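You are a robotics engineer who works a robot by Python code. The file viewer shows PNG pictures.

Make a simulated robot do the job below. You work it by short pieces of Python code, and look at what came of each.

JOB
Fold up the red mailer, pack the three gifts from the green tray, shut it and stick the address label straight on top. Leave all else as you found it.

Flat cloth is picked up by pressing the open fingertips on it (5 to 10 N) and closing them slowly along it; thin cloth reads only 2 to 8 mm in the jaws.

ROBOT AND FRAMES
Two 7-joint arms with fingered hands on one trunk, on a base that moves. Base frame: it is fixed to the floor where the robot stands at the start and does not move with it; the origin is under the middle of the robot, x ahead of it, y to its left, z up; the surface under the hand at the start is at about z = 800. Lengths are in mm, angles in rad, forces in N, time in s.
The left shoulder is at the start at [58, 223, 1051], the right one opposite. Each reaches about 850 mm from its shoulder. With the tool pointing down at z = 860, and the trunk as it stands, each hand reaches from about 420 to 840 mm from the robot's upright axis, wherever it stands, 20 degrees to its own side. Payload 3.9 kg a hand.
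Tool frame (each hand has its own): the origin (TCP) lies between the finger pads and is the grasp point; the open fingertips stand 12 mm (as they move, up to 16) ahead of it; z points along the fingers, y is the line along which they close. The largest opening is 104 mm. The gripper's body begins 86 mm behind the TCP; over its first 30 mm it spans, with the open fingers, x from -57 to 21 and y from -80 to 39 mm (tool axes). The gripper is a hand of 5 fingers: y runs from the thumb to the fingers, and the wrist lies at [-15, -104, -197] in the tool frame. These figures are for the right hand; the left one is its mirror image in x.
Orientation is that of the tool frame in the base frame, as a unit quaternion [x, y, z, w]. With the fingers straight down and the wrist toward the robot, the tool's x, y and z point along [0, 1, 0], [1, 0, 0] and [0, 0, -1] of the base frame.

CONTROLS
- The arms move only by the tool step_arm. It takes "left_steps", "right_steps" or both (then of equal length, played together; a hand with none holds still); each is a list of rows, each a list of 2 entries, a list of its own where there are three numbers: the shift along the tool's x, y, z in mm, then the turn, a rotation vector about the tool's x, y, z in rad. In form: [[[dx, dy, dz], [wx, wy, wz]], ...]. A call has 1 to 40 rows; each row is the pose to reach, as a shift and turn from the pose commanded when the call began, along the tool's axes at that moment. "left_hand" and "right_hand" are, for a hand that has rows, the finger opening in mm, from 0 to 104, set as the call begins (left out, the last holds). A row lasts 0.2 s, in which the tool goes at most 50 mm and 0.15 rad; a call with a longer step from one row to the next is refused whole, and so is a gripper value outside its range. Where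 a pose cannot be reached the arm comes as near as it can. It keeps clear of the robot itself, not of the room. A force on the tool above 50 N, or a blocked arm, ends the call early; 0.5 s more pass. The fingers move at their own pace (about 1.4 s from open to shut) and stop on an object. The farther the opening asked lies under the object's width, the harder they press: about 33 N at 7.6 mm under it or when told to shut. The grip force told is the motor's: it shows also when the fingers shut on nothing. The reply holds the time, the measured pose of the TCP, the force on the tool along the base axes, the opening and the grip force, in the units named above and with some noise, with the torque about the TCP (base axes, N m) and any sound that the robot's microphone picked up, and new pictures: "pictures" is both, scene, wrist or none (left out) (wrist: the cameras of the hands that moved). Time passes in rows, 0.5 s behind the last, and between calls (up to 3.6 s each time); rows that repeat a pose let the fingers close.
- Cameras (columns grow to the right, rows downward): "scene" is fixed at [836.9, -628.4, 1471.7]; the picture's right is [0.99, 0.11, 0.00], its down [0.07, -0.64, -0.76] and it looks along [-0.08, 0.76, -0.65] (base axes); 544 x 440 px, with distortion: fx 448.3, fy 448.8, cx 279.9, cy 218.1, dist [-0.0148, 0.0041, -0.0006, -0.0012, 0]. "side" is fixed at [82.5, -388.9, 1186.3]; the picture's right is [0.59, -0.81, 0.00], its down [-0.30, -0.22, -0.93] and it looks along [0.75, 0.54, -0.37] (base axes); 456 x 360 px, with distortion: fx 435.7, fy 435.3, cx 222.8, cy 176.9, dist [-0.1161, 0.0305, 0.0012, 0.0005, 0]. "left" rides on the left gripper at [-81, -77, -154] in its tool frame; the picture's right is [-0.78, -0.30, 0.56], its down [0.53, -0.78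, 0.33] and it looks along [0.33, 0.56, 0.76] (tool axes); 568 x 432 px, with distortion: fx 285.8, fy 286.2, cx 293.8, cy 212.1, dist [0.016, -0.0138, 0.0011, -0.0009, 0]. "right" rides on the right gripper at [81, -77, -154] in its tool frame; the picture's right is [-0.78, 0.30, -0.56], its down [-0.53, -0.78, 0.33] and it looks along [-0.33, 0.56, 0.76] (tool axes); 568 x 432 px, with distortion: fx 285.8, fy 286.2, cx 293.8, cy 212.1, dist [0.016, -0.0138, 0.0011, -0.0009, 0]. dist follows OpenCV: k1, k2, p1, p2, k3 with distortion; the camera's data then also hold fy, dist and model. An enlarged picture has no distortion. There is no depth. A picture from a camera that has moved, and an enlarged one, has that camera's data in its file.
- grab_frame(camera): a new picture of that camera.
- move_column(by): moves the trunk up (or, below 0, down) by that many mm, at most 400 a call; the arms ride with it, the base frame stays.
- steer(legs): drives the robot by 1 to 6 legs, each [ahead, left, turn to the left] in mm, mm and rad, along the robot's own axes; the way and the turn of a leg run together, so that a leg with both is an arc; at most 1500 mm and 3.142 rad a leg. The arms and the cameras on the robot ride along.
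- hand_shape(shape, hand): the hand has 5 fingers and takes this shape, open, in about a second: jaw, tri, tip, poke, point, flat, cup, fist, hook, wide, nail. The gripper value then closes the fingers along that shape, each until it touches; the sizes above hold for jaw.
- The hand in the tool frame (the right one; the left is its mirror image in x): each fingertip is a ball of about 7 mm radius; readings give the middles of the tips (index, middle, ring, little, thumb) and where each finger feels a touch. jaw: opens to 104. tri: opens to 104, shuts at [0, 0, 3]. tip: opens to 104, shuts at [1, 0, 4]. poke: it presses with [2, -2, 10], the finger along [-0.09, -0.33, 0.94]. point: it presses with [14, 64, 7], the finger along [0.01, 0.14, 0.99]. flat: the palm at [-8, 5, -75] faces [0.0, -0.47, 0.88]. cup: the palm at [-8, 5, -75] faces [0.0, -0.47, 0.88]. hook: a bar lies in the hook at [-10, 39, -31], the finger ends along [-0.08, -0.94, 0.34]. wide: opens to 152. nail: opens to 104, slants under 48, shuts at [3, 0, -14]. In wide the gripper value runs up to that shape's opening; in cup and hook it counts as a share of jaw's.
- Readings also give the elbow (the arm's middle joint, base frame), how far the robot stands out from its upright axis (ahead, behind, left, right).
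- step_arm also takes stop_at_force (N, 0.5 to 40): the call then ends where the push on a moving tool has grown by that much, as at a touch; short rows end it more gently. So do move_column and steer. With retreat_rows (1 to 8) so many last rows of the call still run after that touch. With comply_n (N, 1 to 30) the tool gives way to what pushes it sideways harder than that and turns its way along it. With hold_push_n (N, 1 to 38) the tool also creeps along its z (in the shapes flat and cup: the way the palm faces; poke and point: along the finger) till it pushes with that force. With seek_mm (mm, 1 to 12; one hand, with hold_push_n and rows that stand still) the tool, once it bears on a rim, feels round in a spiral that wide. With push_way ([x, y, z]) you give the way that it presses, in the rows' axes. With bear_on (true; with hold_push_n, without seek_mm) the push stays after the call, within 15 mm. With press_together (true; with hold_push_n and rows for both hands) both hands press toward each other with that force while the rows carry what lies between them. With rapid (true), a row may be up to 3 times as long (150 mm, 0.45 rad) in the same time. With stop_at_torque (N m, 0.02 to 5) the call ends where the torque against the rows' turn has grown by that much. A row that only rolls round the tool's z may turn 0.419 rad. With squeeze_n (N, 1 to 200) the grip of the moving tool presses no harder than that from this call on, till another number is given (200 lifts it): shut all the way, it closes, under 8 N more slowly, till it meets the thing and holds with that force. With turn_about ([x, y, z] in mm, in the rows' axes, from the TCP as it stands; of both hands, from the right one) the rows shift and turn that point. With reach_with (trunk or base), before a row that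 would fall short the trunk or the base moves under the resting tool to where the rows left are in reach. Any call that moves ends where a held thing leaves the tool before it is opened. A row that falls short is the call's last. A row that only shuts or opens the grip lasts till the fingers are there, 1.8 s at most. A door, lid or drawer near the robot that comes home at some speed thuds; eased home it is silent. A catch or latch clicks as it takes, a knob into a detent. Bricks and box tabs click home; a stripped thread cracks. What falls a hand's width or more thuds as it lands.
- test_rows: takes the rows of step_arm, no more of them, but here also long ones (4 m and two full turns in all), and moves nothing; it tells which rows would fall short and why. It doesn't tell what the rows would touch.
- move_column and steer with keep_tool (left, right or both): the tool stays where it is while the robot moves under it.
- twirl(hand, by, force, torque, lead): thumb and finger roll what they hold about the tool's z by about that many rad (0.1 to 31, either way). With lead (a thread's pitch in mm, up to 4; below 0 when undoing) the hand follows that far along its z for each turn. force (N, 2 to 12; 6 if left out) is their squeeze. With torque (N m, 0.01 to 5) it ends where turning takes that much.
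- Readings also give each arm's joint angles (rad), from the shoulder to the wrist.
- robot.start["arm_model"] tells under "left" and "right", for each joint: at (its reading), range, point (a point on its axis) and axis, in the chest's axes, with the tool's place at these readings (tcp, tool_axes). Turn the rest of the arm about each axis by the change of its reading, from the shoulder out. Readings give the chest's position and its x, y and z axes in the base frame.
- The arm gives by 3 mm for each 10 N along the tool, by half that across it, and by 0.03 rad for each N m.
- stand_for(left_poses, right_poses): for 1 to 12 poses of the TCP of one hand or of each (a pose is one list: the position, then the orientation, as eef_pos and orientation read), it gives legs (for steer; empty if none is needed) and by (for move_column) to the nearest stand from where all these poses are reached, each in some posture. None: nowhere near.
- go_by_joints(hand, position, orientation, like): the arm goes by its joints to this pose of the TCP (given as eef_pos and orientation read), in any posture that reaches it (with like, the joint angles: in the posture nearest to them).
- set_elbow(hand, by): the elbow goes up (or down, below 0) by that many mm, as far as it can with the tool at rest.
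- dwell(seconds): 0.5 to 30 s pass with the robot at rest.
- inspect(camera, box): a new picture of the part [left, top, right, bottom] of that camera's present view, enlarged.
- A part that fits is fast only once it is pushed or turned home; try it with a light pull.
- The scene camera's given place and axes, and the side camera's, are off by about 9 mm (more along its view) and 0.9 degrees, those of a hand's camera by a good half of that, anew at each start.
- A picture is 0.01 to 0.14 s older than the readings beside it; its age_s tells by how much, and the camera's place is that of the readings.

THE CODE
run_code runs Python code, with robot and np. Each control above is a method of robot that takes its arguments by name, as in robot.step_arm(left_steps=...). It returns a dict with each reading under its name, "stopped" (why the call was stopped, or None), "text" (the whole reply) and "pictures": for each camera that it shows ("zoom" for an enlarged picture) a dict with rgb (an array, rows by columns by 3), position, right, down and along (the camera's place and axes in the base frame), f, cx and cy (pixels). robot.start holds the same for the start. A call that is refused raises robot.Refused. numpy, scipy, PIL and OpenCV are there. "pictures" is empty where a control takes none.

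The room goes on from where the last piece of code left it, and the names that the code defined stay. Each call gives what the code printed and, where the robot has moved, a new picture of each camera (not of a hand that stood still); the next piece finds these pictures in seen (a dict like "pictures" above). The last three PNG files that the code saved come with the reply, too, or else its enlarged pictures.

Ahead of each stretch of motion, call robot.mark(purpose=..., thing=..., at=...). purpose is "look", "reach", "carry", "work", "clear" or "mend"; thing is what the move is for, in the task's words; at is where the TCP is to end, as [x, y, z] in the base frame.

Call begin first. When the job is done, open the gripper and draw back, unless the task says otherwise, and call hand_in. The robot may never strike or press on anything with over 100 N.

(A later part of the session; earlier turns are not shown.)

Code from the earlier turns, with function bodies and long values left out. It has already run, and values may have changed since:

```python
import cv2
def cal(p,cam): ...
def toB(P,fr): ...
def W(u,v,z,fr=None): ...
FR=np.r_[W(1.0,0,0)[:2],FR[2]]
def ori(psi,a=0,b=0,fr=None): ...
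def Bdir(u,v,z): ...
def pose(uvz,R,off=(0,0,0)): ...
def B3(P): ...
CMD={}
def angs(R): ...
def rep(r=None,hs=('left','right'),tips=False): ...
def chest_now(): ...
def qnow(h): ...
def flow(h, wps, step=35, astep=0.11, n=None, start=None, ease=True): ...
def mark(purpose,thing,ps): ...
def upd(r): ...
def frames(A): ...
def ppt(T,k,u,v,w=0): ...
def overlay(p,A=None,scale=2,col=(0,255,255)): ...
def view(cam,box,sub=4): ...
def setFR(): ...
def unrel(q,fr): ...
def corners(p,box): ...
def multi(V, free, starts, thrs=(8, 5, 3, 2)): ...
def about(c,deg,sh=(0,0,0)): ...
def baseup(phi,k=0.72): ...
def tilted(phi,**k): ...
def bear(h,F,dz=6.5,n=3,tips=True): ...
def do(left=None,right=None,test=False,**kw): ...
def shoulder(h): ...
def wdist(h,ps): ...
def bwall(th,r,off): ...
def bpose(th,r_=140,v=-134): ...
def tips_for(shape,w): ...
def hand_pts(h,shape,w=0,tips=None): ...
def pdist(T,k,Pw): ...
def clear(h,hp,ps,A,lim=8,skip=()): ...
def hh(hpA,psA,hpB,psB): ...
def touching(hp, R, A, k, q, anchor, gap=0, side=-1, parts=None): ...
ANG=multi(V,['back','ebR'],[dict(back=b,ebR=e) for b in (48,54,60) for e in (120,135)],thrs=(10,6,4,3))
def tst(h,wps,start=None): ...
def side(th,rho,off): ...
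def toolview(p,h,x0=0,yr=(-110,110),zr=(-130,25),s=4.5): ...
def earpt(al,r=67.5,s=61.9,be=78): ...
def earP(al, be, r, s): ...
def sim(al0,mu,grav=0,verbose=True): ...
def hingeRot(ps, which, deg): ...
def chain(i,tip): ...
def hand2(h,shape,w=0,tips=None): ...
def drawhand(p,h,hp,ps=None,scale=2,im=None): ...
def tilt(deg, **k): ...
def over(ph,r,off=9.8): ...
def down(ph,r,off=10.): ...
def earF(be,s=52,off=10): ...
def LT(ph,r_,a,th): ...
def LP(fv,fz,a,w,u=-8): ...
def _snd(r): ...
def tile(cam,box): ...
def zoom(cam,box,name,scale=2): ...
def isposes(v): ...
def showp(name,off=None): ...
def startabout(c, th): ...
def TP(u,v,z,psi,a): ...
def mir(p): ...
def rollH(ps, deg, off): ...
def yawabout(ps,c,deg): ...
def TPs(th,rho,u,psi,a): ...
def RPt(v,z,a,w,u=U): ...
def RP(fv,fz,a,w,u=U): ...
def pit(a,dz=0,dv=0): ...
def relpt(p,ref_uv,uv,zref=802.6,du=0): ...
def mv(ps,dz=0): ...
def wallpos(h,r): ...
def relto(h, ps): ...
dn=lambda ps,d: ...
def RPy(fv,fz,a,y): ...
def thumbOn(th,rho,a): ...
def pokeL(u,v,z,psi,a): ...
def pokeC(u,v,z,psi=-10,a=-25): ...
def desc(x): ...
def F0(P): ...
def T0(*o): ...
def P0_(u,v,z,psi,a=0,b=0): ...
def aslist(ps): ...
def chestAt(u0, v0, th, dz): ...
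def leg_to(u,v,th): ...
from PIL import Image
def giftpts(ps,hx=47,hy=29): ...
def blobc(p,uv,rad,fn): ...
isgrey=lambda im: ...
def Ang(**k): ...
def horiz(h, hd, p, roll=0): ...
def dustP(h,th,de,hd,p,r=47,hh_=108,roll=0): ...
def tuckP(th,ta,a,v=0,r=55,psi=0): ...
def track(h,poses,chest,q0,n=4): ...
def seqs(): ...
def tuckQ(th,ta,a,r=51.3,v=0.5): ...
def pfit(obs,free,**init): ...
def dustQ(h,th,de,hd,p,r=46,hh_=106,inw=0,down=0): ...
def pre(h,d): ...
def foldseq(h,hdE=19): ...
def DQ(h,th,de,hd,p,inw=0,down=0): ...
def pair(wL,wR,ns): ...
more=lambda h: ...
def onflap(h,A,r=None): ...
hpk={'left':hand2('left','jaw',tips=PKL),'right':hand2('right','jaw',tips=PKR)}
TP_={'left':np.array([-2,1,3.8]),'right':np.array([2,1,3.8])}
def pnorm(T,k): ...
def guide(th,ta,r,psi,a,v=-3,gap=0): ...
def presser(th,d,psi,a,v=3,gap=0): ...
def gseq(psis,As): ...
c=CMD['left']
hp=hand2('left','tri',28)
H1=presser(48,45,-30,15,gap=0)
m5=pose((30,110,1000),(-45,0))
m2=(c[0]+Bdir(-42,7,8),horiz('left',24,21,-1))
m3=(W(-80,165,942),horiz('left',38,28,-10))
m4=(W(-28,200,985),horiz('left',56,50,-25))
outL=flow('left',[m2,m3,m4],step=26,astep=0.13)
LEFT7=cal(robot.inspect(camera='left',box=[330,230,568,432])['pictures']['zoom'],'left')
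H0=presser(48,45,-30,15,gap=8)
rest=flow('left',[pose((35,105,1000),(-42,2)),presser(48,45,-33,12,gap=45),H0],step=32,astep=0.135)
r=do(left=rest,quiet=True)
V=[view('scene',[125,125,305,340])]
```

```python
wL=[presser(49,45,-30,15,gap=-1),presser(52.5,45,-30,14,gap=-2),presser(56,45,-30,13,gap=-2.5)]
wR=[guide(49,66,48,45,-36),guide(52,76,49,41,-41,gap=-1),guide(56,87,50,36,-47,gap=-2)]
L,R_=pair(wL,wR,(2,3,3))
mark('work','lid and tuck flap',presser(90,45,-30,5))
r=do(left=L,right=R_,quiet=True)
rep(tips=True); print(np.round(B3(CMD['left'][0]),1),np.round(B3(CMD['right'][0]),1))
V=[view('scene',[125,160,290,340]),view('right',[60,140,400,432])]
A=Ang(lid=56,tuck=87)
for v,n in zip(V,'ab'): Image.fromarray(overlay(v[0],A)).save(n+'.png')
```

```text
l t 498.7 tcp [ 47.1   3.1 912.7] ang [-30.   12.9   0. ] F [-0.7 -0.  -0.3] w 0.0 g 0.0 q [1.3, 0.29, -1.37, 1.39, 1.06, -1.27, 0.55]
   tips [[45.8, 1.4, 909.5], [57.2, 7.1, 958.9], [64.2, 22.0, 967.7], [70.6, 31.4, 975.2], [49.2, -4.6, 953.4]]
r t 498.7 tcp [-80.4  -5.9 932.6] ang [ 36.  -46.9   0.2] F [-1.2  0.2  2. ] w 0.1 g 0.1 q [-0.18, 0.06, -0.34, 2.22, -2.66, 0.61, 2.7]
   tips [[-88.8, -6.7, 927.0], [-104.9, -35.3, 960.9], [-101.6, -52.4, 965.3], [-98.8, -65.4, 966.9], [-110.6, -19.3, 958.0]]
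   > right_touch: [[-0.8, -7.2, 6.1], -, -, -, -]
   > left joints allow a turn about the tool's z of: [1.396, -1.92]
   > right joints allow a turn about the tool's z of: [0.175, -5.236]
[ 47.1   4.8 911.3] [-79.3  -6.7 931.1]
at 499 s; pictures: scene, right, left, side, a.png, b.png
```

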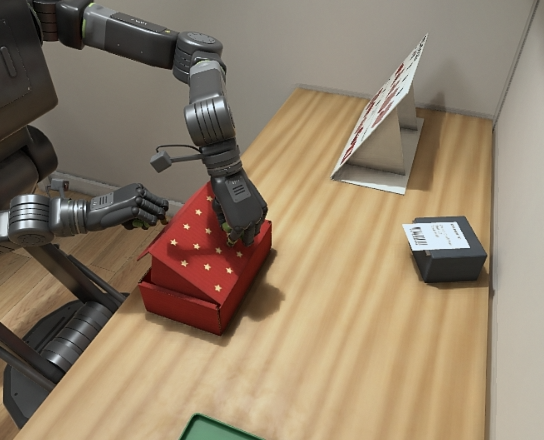

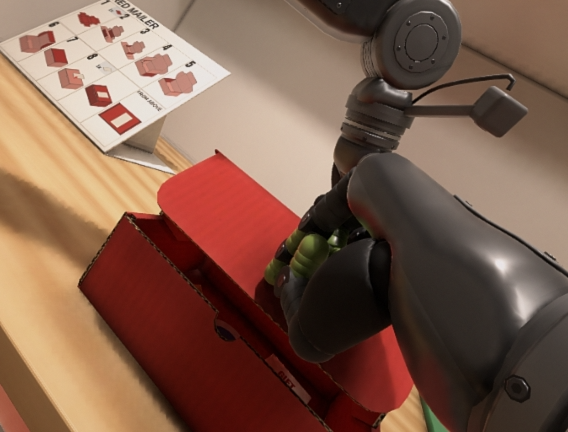

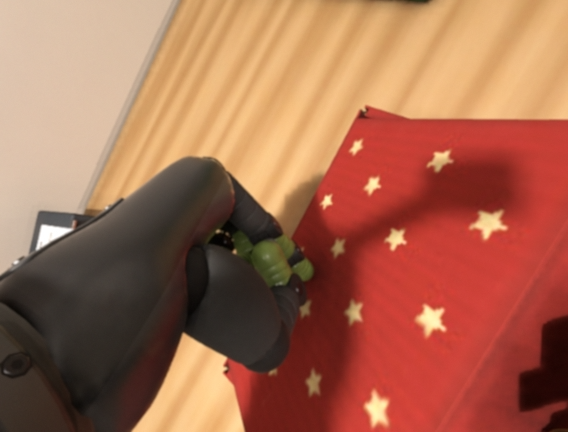

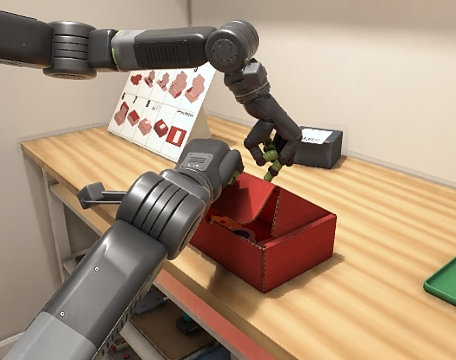

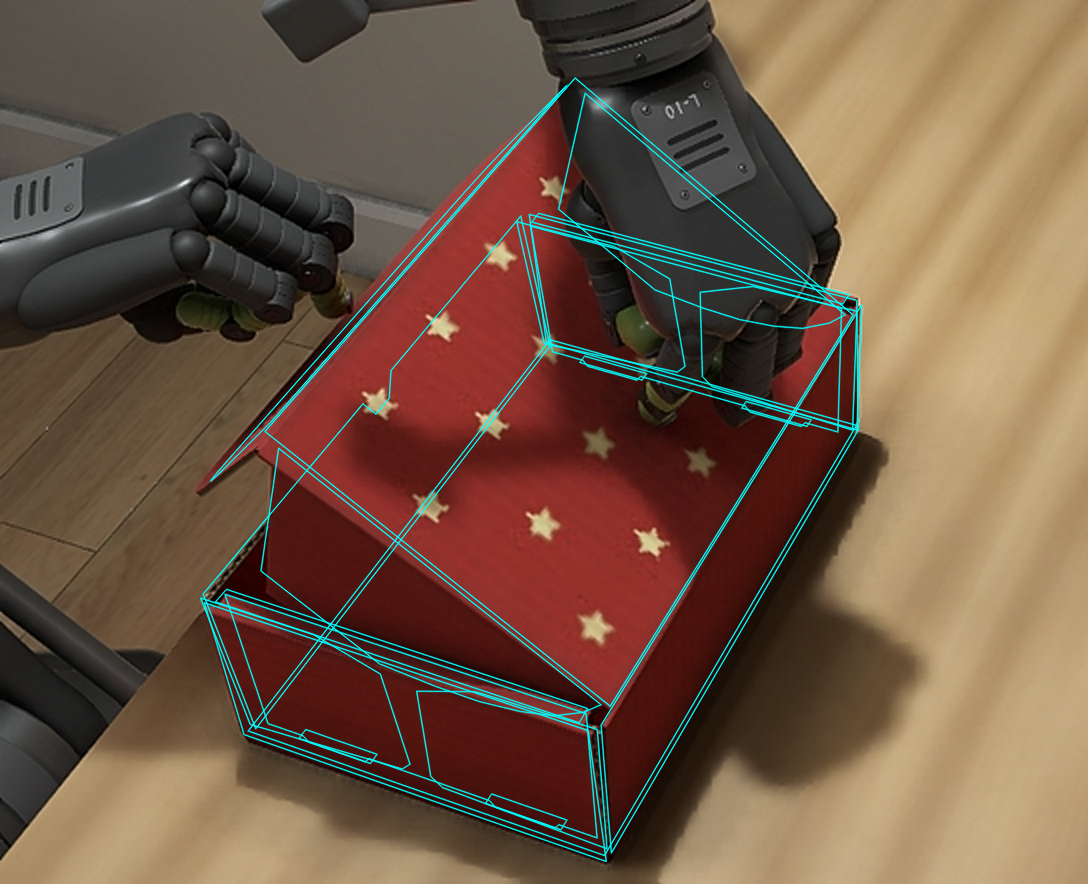

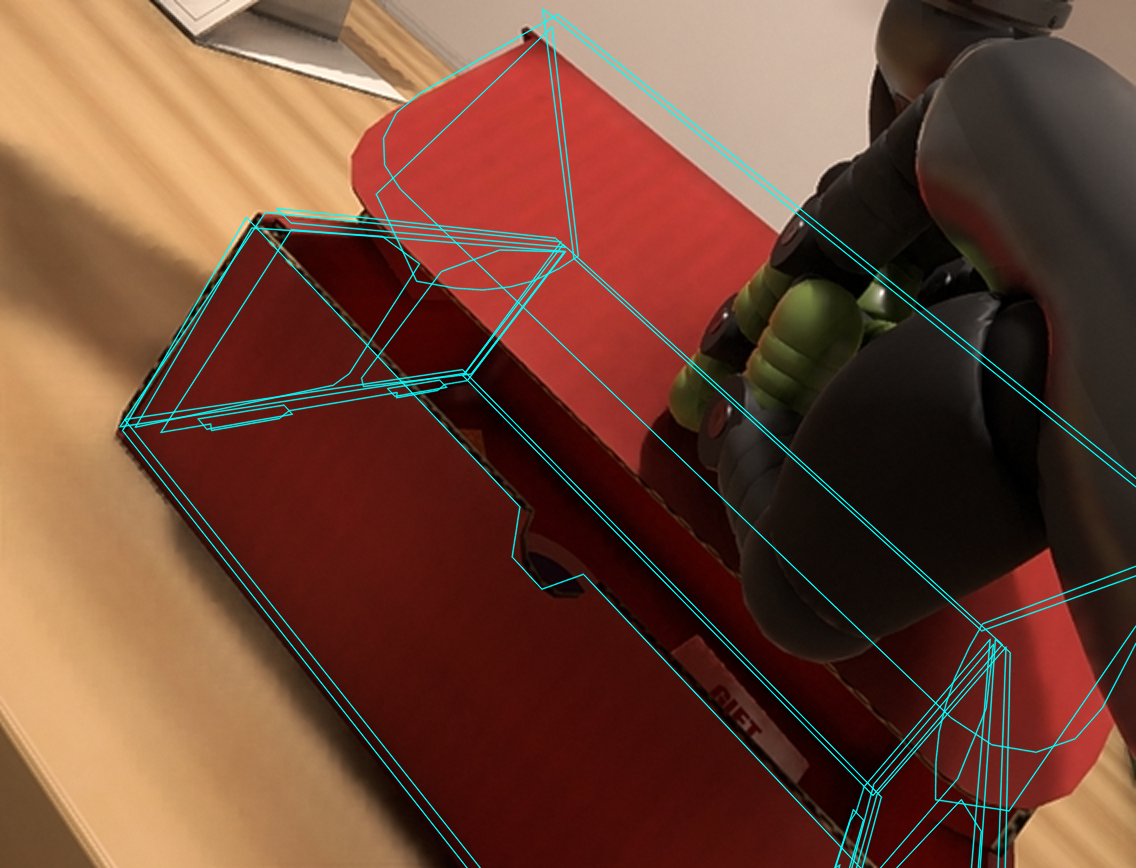

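```python
ps_,pr_=V[0][0],V[1][0]
A=pfit([(ps_,(257,451),'lid',301,-110),(ps_,(606,858),'base',76.3,-120.7),(ps_,(245,737),'base',-76.3,-120.7),(ps_,(859,430),'base',76.3,120.7),(ps_,(858,302),'back',151.8,118),(ps_,(606,727),'back',151.8,-118),(ps_,(200,490),'tuck',367,-93),(pr_,(528,33),'lid',301,110),(pr_,(352,165),'tuck',367.6,91.4)],['x','y','th','lid','tuck'],lid=60,tuck=77)
print(np.round(toB(np.array([A['x'],A['y'],800]),FR),1), A['th']-ANG['th'])
for v,n in zip(V,'ab'): Image.fromarray(overlay(v[0],A)).save(n+'.png')
ANG.update(lid=A['lid'],tuck=A['tuck'])
def stopP(gap,z=866,psi=-12,a=8,v=-3):
    T=frames(ANG); C=ppt(T,'back',76.3+(z-801.2),v)+pnorm(T,'back')*(8.3+gap); R=ori(psi,a); return (C-R.apply(TP_['left']),R)
S=stopP(0); print(np.round(B3(S[0]),1),clear('left',hpk['left'],S,ANG,lim=25),wdist('left',S))
pl=flow('left',[pose((80,1,905),(-20,10)),stopP(8,872),stopP(0.5)],step=18)
for ps in pl: print(np.round(B3(ps[0])),clear('left',hpk['left'],ps,ANG,lim=14))
t=do(left=pl,test=True)
for psiE,aE in ((25,-88),(12,-88),(0,-90)):
    s=[guide(60,80,48,(36+psiE)/2,-66),guide(60,86,48,psiE,aE+4),guide(60,102,48,psiE,aE),guide(69,99,48,psiE,aE)]
    print(psiE,[np.round(B3(p[0])).tolist() for p in s],clear('right',hpk['right'],s[-1],Ang(lid=69,tuck=99),lim=14))
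    t=do(right=flow('right',s,step=15),test=True)
    for o in track('right',[CMD['right']]+s,chest_now(),qnow('right'),n=6): print('   ',np.round(o[0],2),round(o[1],1),np.round(o[4]))
```

```text
{'x': np.float64(644.4), 'y': np.float64(-36.2), 'th': np.float64(-15.6), 'lid': np.float64(59.7), 'tuck': np.float64(76.7)} [  0.1  -0.7   3.4   2.8   6.1   1.1  -2.1  -1.7   1.4   2.7  -3.3  -0.1
  -3.9 -12.   -2.2  -6.1   2.4  10.6]
[ 1.9 -1.4] 0.41625479390022235
[ 87.   -0.9 869.5] ['back-index -1(141,-2,out)', 'lid-index 4(139,-2,in)'] 537
[ 54.   4. 911.] ['lid-index 4(190,2,out)']
[ 68.   2. 909.] ['lid-index 10(177,0,out)']
[ 81.   1. 904.] ['lid-index 13(164,0,out)']
[ 90.  -0. 893.] ['back-index 8(165,-1,out)', 'lid-index 8(150,-1,out)']
[ 95.  -1. 880.] ['back-index 6(152,-2,out)', 'lid-index 6(138,-2,out)']
[ 91.  -1. 871.] ['back-index 3(143,-2,out)', 'lid-index 5(137,-2,in)']
[ 87.  -1. 870.] ['back-index -0(141,-2,out)', 'lid-index 4(139,-2,in)']
7 rows: every row is in reach
left fingertips at the last pose, as now bent (base frame): [[725.0, -63.0, 868.0], [733.0, -55.0, 918.0], [739.0, -40.0, 926.0], [744.0, -29.0, 934.0], [726.0, -68.0, 912.0]]
25 [[-88.0, -7.0, 926.0], [-85.0, -6.0, 921.0], [-74.0, -6.0, 912.0], [-80.0, -6.0, 889.0]] ['front-index 7(-164,-3,in)', 'tuck-index 0(349,-3,out)']
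11 rows: every row is in reach
right fingertips at the last pose, as now bent (base frame): [[562.0, -14.0, 882.0], [519.0, -34.0, 888.0], [513.0, -51.0, 885.0], [509.0, -64.0, 884.0], [522.0, -17.0, 889.0]]
    [-0.24 -0.19 -0.18  2.21 -2.47  0.76  2.32] 0.0 [-530. -163.  889.]
    [ 0.03  0.53 -0.88  2.04 -1.63 -0.48  1.91] 0.0 [-446. -381.  914.]
    [ 0.39  0.55 -1.4   1.75 -1.89 -1.15  2.22] 0.0 [-355. -381.  935.]
    [ 0.46  0.51 -1.48  1.63 -1.91 -1.27  2.3 ] 0.0 [-335. -369.  937.]
    [ 0.46  0.48 -1.53  1.55 -1.93 -1.33  2.34] 0.0 [-334. -361.  934.]
12 [[-88.0, -6.0, 926.0], [-85.0, -6.0, 921.0], [-75.0, -6.0, 912.0], [-81.0, -6.0, 889.0]] ['front-index 7(-164,-3,in)', 'tuck-index 0(349,-3,out)']
12 rows: every row is in reach
right fingertips at the last pose, as now bent (base frame): [[563.0, -13.0, 882.0], [516.0, -23.0, 888.0], [507.0, -38.0, 885.0], [500.0, -50.0, 884.0], [523.0, -7.0, 889.0]]
    [-0.24 -0.19 -0.18  2.21 -2.47  0.76  2.32] 0.0 [-530. -163.  889.]
    [-0.06  0.42 -0.82  2.04 -1.63 -0.5   1.77] 0.0 [-474. -348.  898.]
    [ 0.24  0.41 -1.26  1.73 -1.9  -1.2   2.02] 0.0 [-389. -340.  905.]
    [ 0.33  0.39 -1.34  1.61 -1.92 -1.31  2.1 ] 0.0 [-365. -333.  909.]
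    [ 0.33  0.37 -1.39  1.52 -1.93 -1.38  2.14] 0.0 [-365. -327.  908.]
0 [[-88.0, -6.0, 926.0], [-86.0, -5.0, 921.0], [-75.0, -5.0, 912.0], [-81.0, -5.0, 889.0]] ['front-index 7(-164,-3,in)', 'tuck-index 0(349,-3,out)']
13 rows: right hand would fall short: row 5, 6, 7, 8, 9, 10, 11, 12, 13 (row 5: the arm would meet the robot's body; short by 2.0 mm and 0.157 rad; another posture of the arm reaches the last pose; with reach_with the robot looks for a place from which the rows are in reach)
right fingertips at the last pose, as now bent (base frame): [[563.0, -12.0, 881.0], [516.0, -12.0, 886.0], [504.0, -25.0, 883.0], [494.0, -35.0, 881.0], [526.0, 2.0, 887.0]]
    [-0.24 -0.19 -0.18  2.21 -2.47  0.76  2.32] 0.0 [-530. -163.  889.]
    [-0.08  0.35 -0.84  2.03 -1.63 -0.6   1.67] 0.0 [-482. -328.  892.]
    [ 0.18  0.26 -1.21  1.63 -1.96 -1.33  1.89] 0.0 [-405. -295.  888.]
    [ 0.26  0.25 -1.27  1.51 -1.97 -1.43  1.97] 0.0 [-381. -290.  893.]
    [ 0.26  0.23 -1.3   1.42 -1.98 -1.48  2.02] 0.0 [-382. -284.  891.]
at 499 s; pictures: scene, side, a.png, b.png
```

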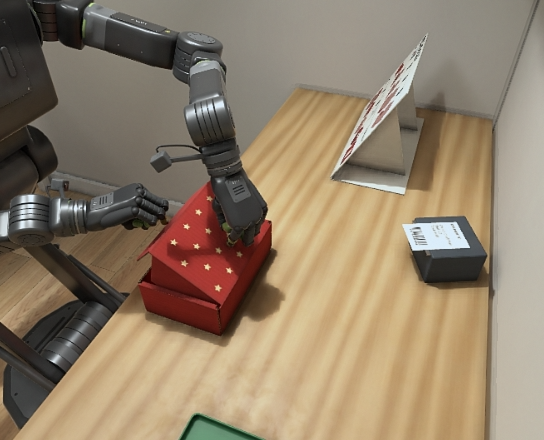

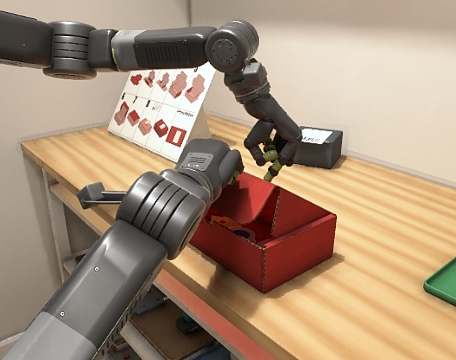

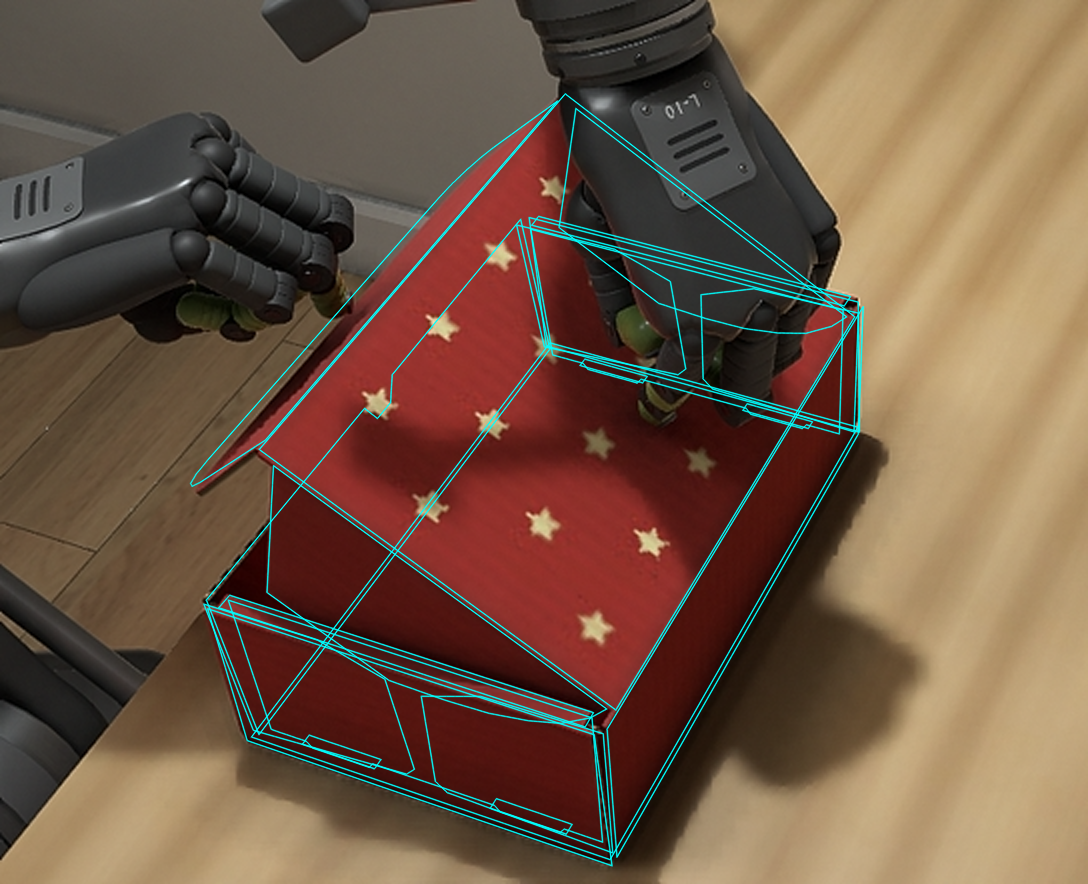

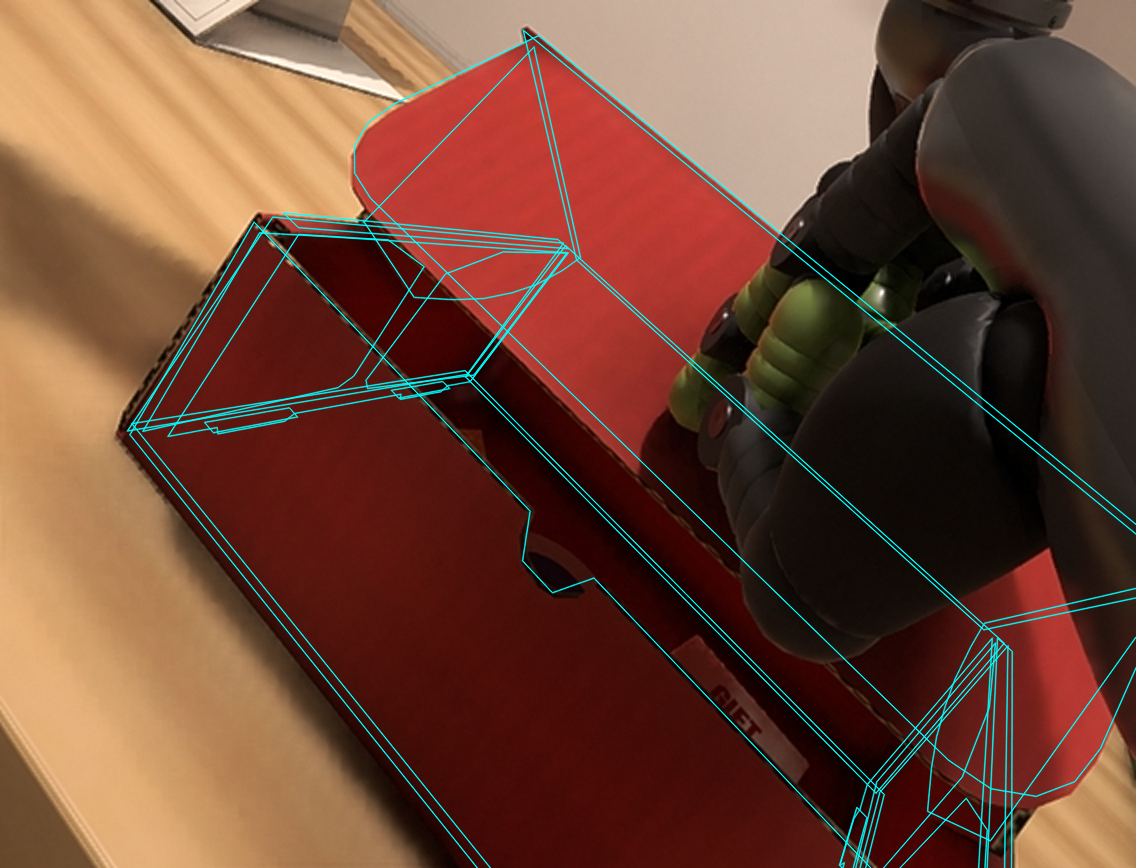

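```python
d=Bdir(1,-1.4,0); ANG['x']+=d[0]; ANG['y']+=d[1]; ANG.update(lid=60,tuck=80); setFR()
pl=flow('left',[pose((80,1,907),(-20,10)),stopP(9,874,v=-2),stopP(0.3,865,v=-2)],step=18)
g1=guide(60,81,48,28,-66,v=-2,gap=-2)
pr=flow('right',[g1],n=len(pl))
print(np.round(B3(CMD['right'][0]),1),np.round(B3(g1[0]),1))
mark('work','lid and tuck flap',guide(69,99,48,18,-88))
r=do(left=pl,right=pr,quiet=True)
rep(tips=True); print(np.round(B3(np.array(r['right_elbow']))))
V=[view('scene',[125,160,290,340]),view('right',[60,140,400,432])]
for v,n in zip(V,'ab'): Image.fromarray(overlay(v[0])).save(n+'.png')
```

```text
[-80.3  -5.3 931.1] [-85.8  -5.6 924.1]
l t 500.6 tcp [ 89.2  -3.9 872.2] ang [-11.9   7.8  -0. ] F [2.1 0.3 1.2] w 0.0 g 0.1 q [1.25, 0.21, -1.41, 1.24, 0.85, -1.19, 0.87]
   tips [[90.9, -5.3, 867.3], [93.5, 3.9, 918.8], [94.8, 20.4, 927.5], [97.3, 31.5, 935.0], [90.0, -9.8, 913.2]]
r t 500.6 tcp [-84.1  -5.9 924.2] ang [ 27.7 -65.9   0.1] F [-0.6  0.   2. ] w 0.1 g 0.0 q [-0.24, 0.2, -0.51, 2.04, -2.38, -0.11, 2.41]
   tips [[-86.5, -3.4, 919.6], [-118.9, -34.7, 939.0], [-119.1, -52.5, 940.7], [-118.5, -66.0, 940.5], [-121.7, -17.7, 937.7]]
   > left_touch: [[-2.9, -1.7, 5.2], -, -, -, -]
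   > right_touch: [[-2.3, -4.1, 8.5], -, -, -, -]
   > left joints allow a turn about the tool's z of: [1.396, -1.222]
   > right joints allow a turn about the tool's z of: [0.175, -4.887]
[-534. -284.  889.]
at 501 s; pictures: scene, right, left, side, a.png, b.png
```

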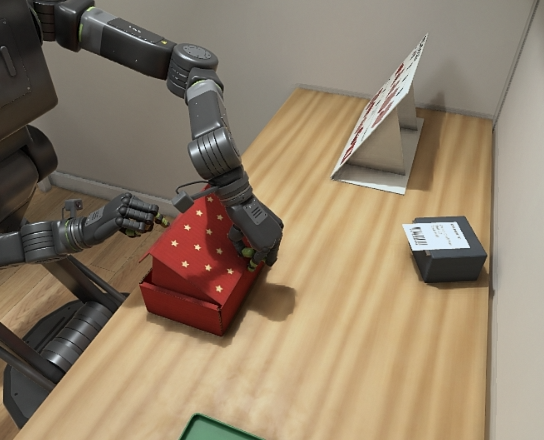

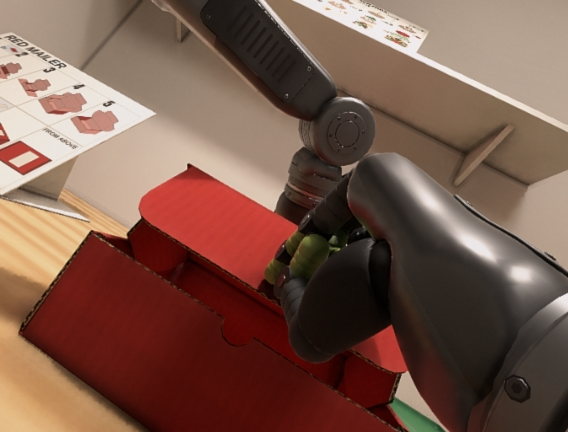

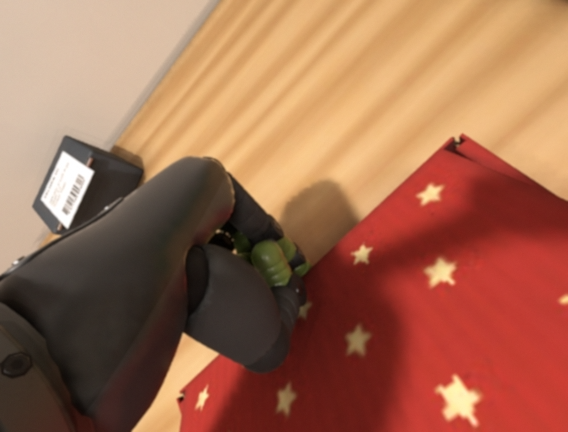

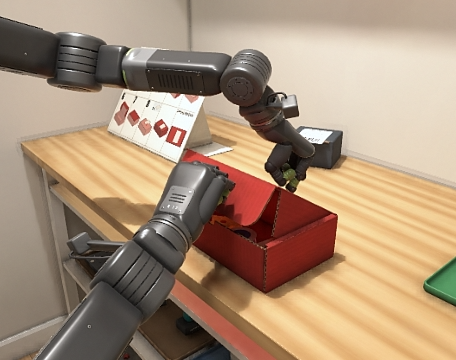

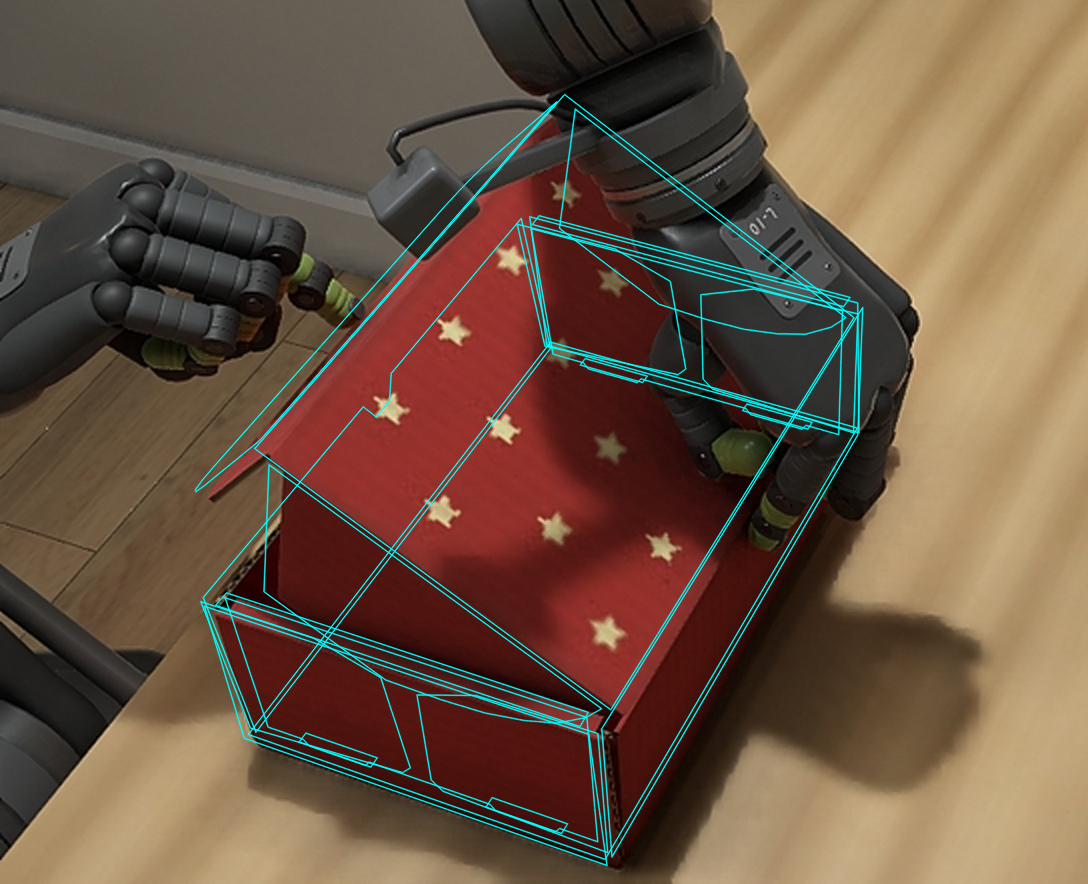

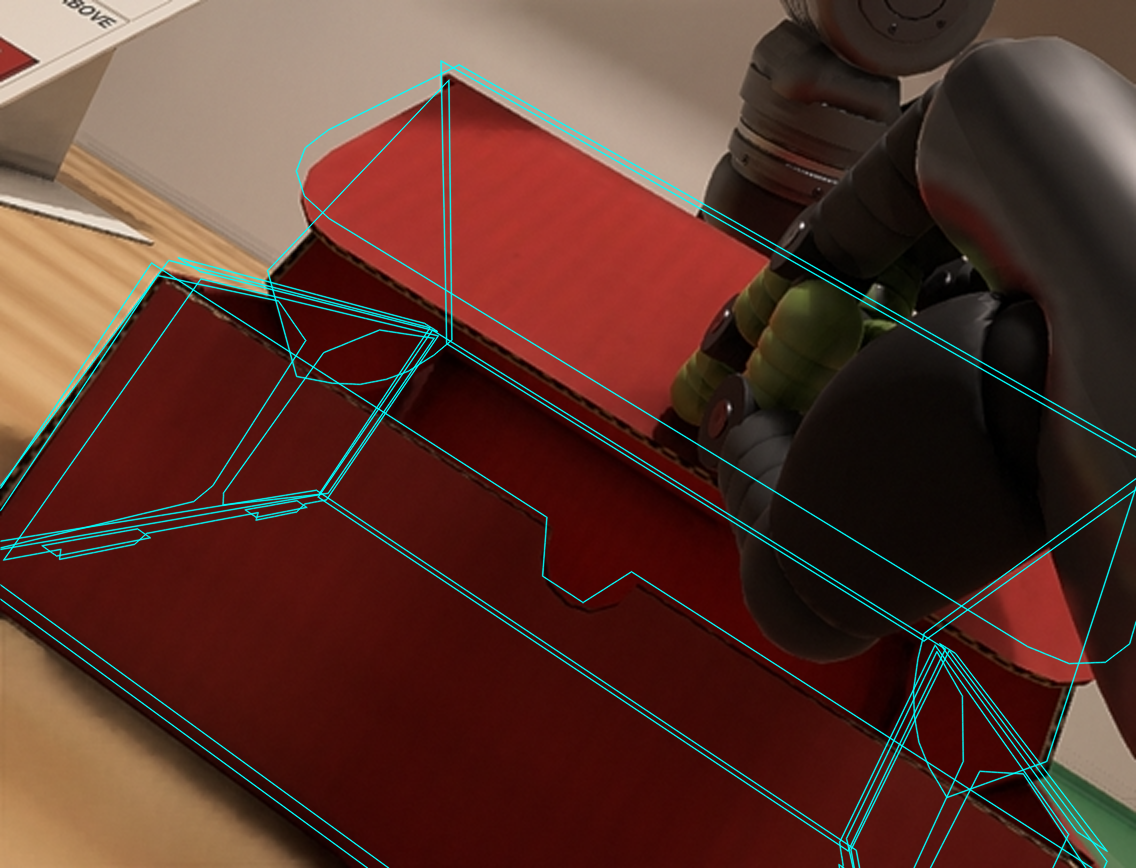

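```python
d=Bdir(3.5,0,0); ANG['x']+=d[0]; ANG['y']+=d[1]; ANG.update(lid=60,tuck=82); setFR()
g2=guide(60,88,49,22,-80,v=-2,gap=-3); g3=guide(60,103,49,18,-87,v=-2,gap=-5)
pr=flow('right',[g2],n=3,ease=False)+flow('right',[g3],n=4,start=g2,ease=False)
cl=CMD['left']; pl=flow('left',[(cl[0]+Bdir(-2,0,0),cl[1])],n=len(pr))
r=do(left=pl,right=pr,quiet=True)
rep(tips=True); print(np.round(B3(np.array(r['right_elbow']))),np.round(B3(CMD['right'][0]),1))
V=[view('scene',[125,160,290,340]),view('right',[0,140,420,432]),view('side',[150,120,350,300])]
for v,n in zip(V,'abc'): Image.fromarray(overlay(v[0],Ang(tuck=101))).save(n+'.png')
```

```text
l t 503.0 tcp [ 82.7  -2.8 871.1] ang [-11.9   7.9  -0.1] F [ 3.5  0.6 -0.5] w 0.0 g 0.0 q [1.25, 0.21, -1.41, 1.25, 0.84, -1.19, 0.87]
   tips [[83.4, -4.7, 868.2], [87.1, 5.0, 917.7], [88.4, 21.5, 926.3], [91.0, 32.6, 933.9], [83.6, -8.7, 912.1]]
r t 503.0 tcp [-70.5  -6.  909.5] ang [ 13.6 -87.1   4.3] F [-1.7 -0.4  1.2] w 0.1 g 0.0 q [0.0, 0.26, -0.83, 1.62, -2.42, -0.9, 2.46]
   tips [[-72.1, -2.8, 902.9], [-112.0, -29.1, 907.2], [-115.3, -46.6, 905.7], [-116.5, -59.9, 903.4], [-111.7, -11.9, 908.1]]
   > left_touch: [[-2.5, -4.0, 5.1], -, -, -, -]
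   > right_touch: [[-1.7, -7.4, 6.9], -, -, -, -]
   > left joints allow a turn about the tool's z of: [1.396, -1.396]
   > right joints allow a turn about the tool's z of: [0.873, -2.269]
[-458. -298.  884.] [-69.3  -5.1 909.4]
at 503 s; pictures: scene, right, side, a.png, b.png, c.png
```

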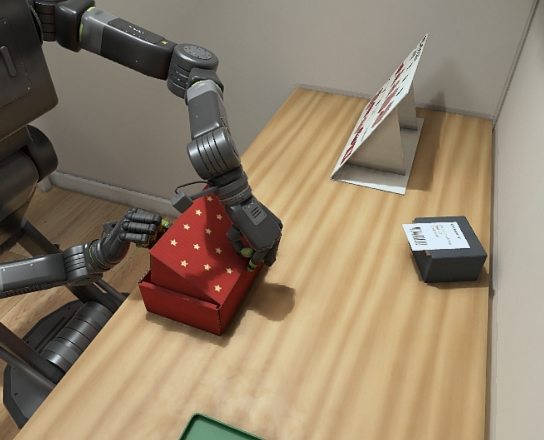

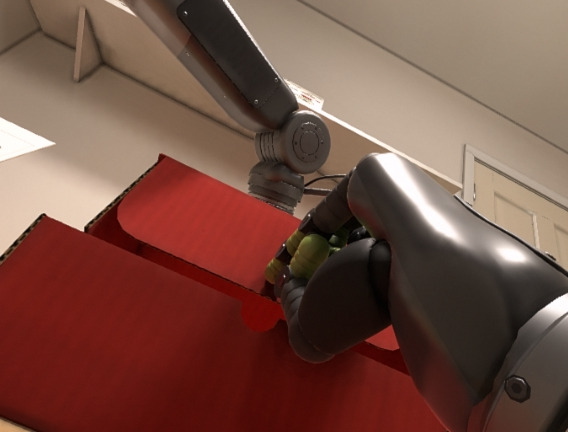

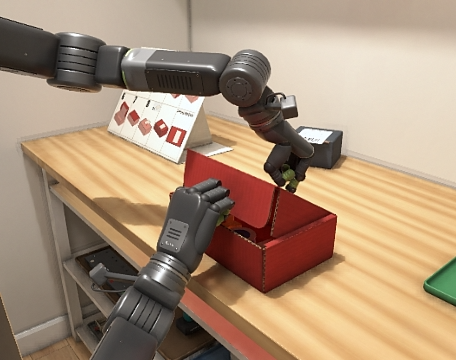

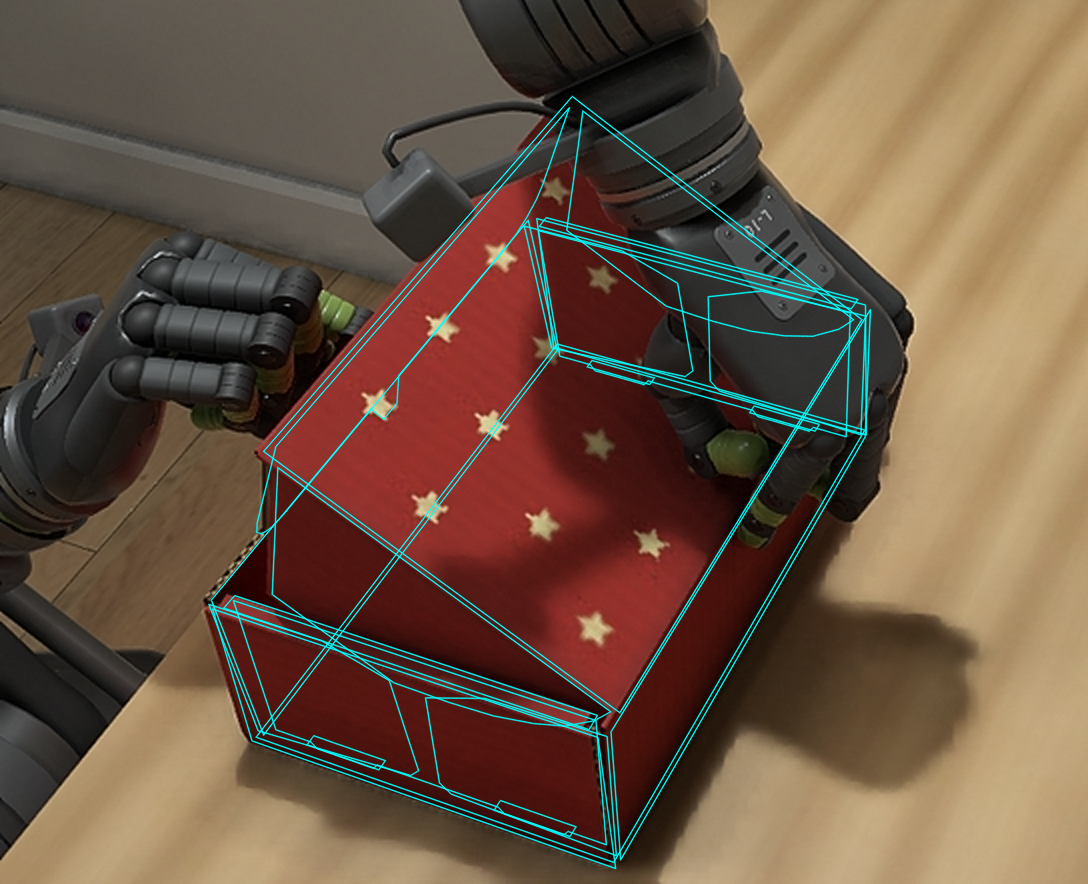

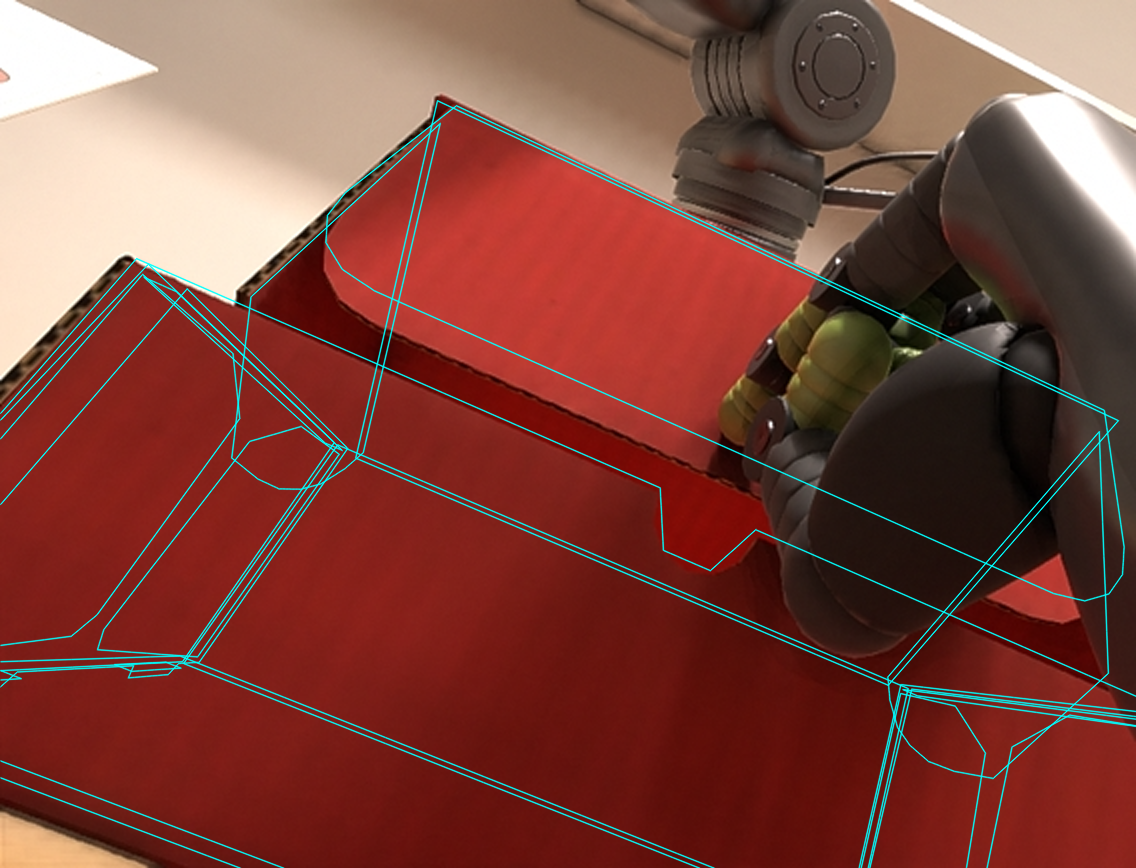

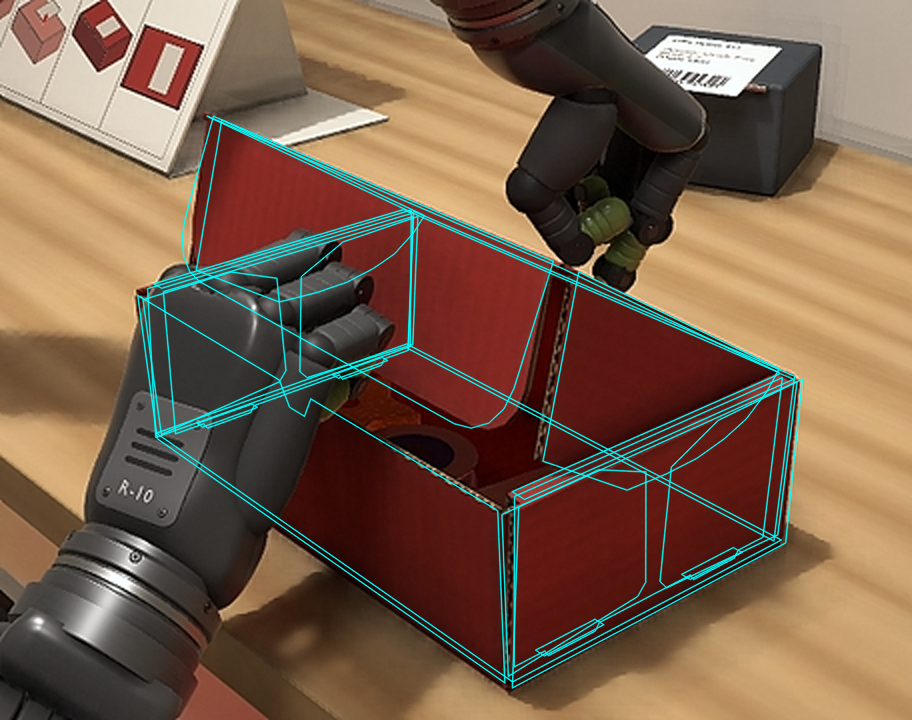

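```python
d=Bdir(-2.5,0,0); ANG['x']+=d[0]; ANG['y']+=d[1]; ANG.update(lid=60,tuck=106.5); setFR()
c=CMD['right']; b0=guide(60,106.5,55,18,-87)[0]
w=[(c[0]+guide(th,ta,55,18,-87)[0]-b0+Bdir(0,dv,0),c[1]) for th,ta,dv in ((64.5,105,2),(69,102,3.5))]
print([np.round(B3(p[0]),1) for p in w])
r=do(right=flow('right',w,n=6),stop_at_force=6,quiet=True)
rep(tips=True)
V=[view('scene',[125,160,290,340]),view('right',[0,140,420,432]),view('side',[150,120,350,300])]
for v,n in zip(V,'abc'): Image.fromarray(overlay(v[0],Ang(lid=69,tuck=102)) if n!='c' else cv2.resize(v[0]['rgb'],None,fx=2,fy=2,interpolation=cv2.INTER_CUBIC)).save(n+'.png')
```

```text
[array([-69.9,  -3.1, 898.2]), array([-73.6,  -1.6, 887.1])]
l t 505.4 tcp [ 83.8  -1.7 869.5] ang [-11.9   7.9   0. ] F [-0.6  0.6 -0.8] w 0.0 g 0.2 q [1.25, 0.21, -1.41, 1.25, 0.84, -1.19, 0.87]
   tips [[83.0, -2.5, 866.6], [88.1, 6.1, 916.1], [89.4, 22.6, 924.8], [92.0, 33.6, 932.3], [84.7, -7.6, 910.5]]
r t 505.4 tcp [-72.9  -2.  890. ] ang [ 15.9 -87.    2. ] F [ 0.1  0.4 -0.8] w 0.1 g 0.0 q [0.04, 0.27, -0.9, 1.54, -2.38, -0.99, 2.45]
   tips [[-70.7, 2.1, 888.4], [-114.4, -25.1, 887.8], [-117.7, -42.7, 886.4], [-118.9, -55.9, 884.1], [-114.1, -7.9, 888.7]]
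   > right joints allow a turn about the tool's z of: [1.047, -2.269]
Traceback (most recent call last):
  File "code265", line 7, in <module>
    V=[view('scene',[125,160,290,340]),view('right',[0,140,420,432]),view('side',[150,120,350,300])]
                                       ~~~~^^^^^^^^^^^^^^^^^^^^^^^^^
  File "code31", line 72, in view
    p=tile(cam,box); return cal(p,cam),cpts([p])[::sub]
                                       ~~~~^^^^^
  File "code18", line 15, in cpts
    return np.vstack(L)
           ~~~~~~~~~^^^
ValueError: need at least one array to concatenate
at 505 s; pictures: scene, right, side, 1080_zoom.png, 1081_zoom.png
```

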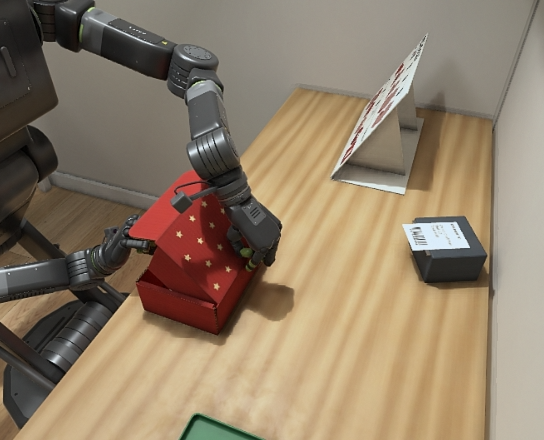

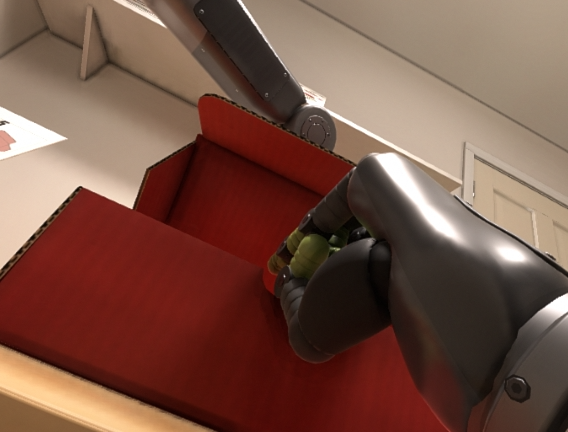

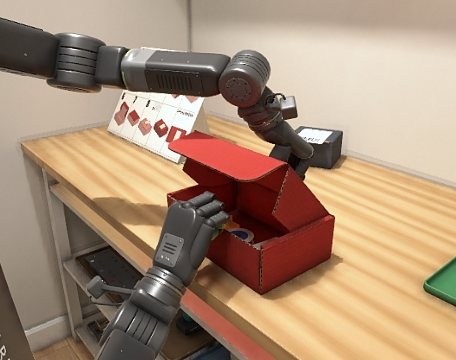

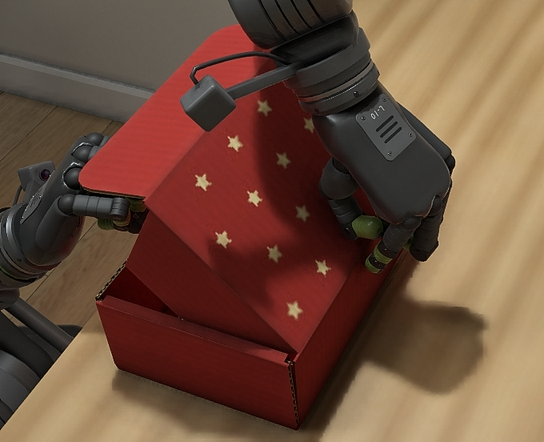

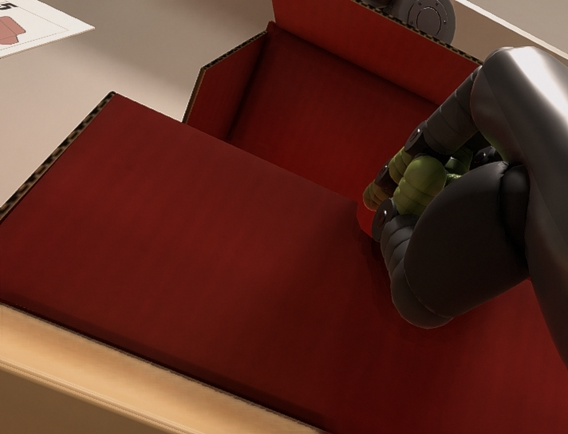

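```python
V=[view('scene',[120,150,290,340]),view('side',[150,120,350,300])]
for v,n in zip(V,'ab'): Image.fromarray(overlay(v[0],Ang(lid=47,tuck=53))).save(n+'.png')
```

```text
at 505 s; pictures: a.png, b.png
```

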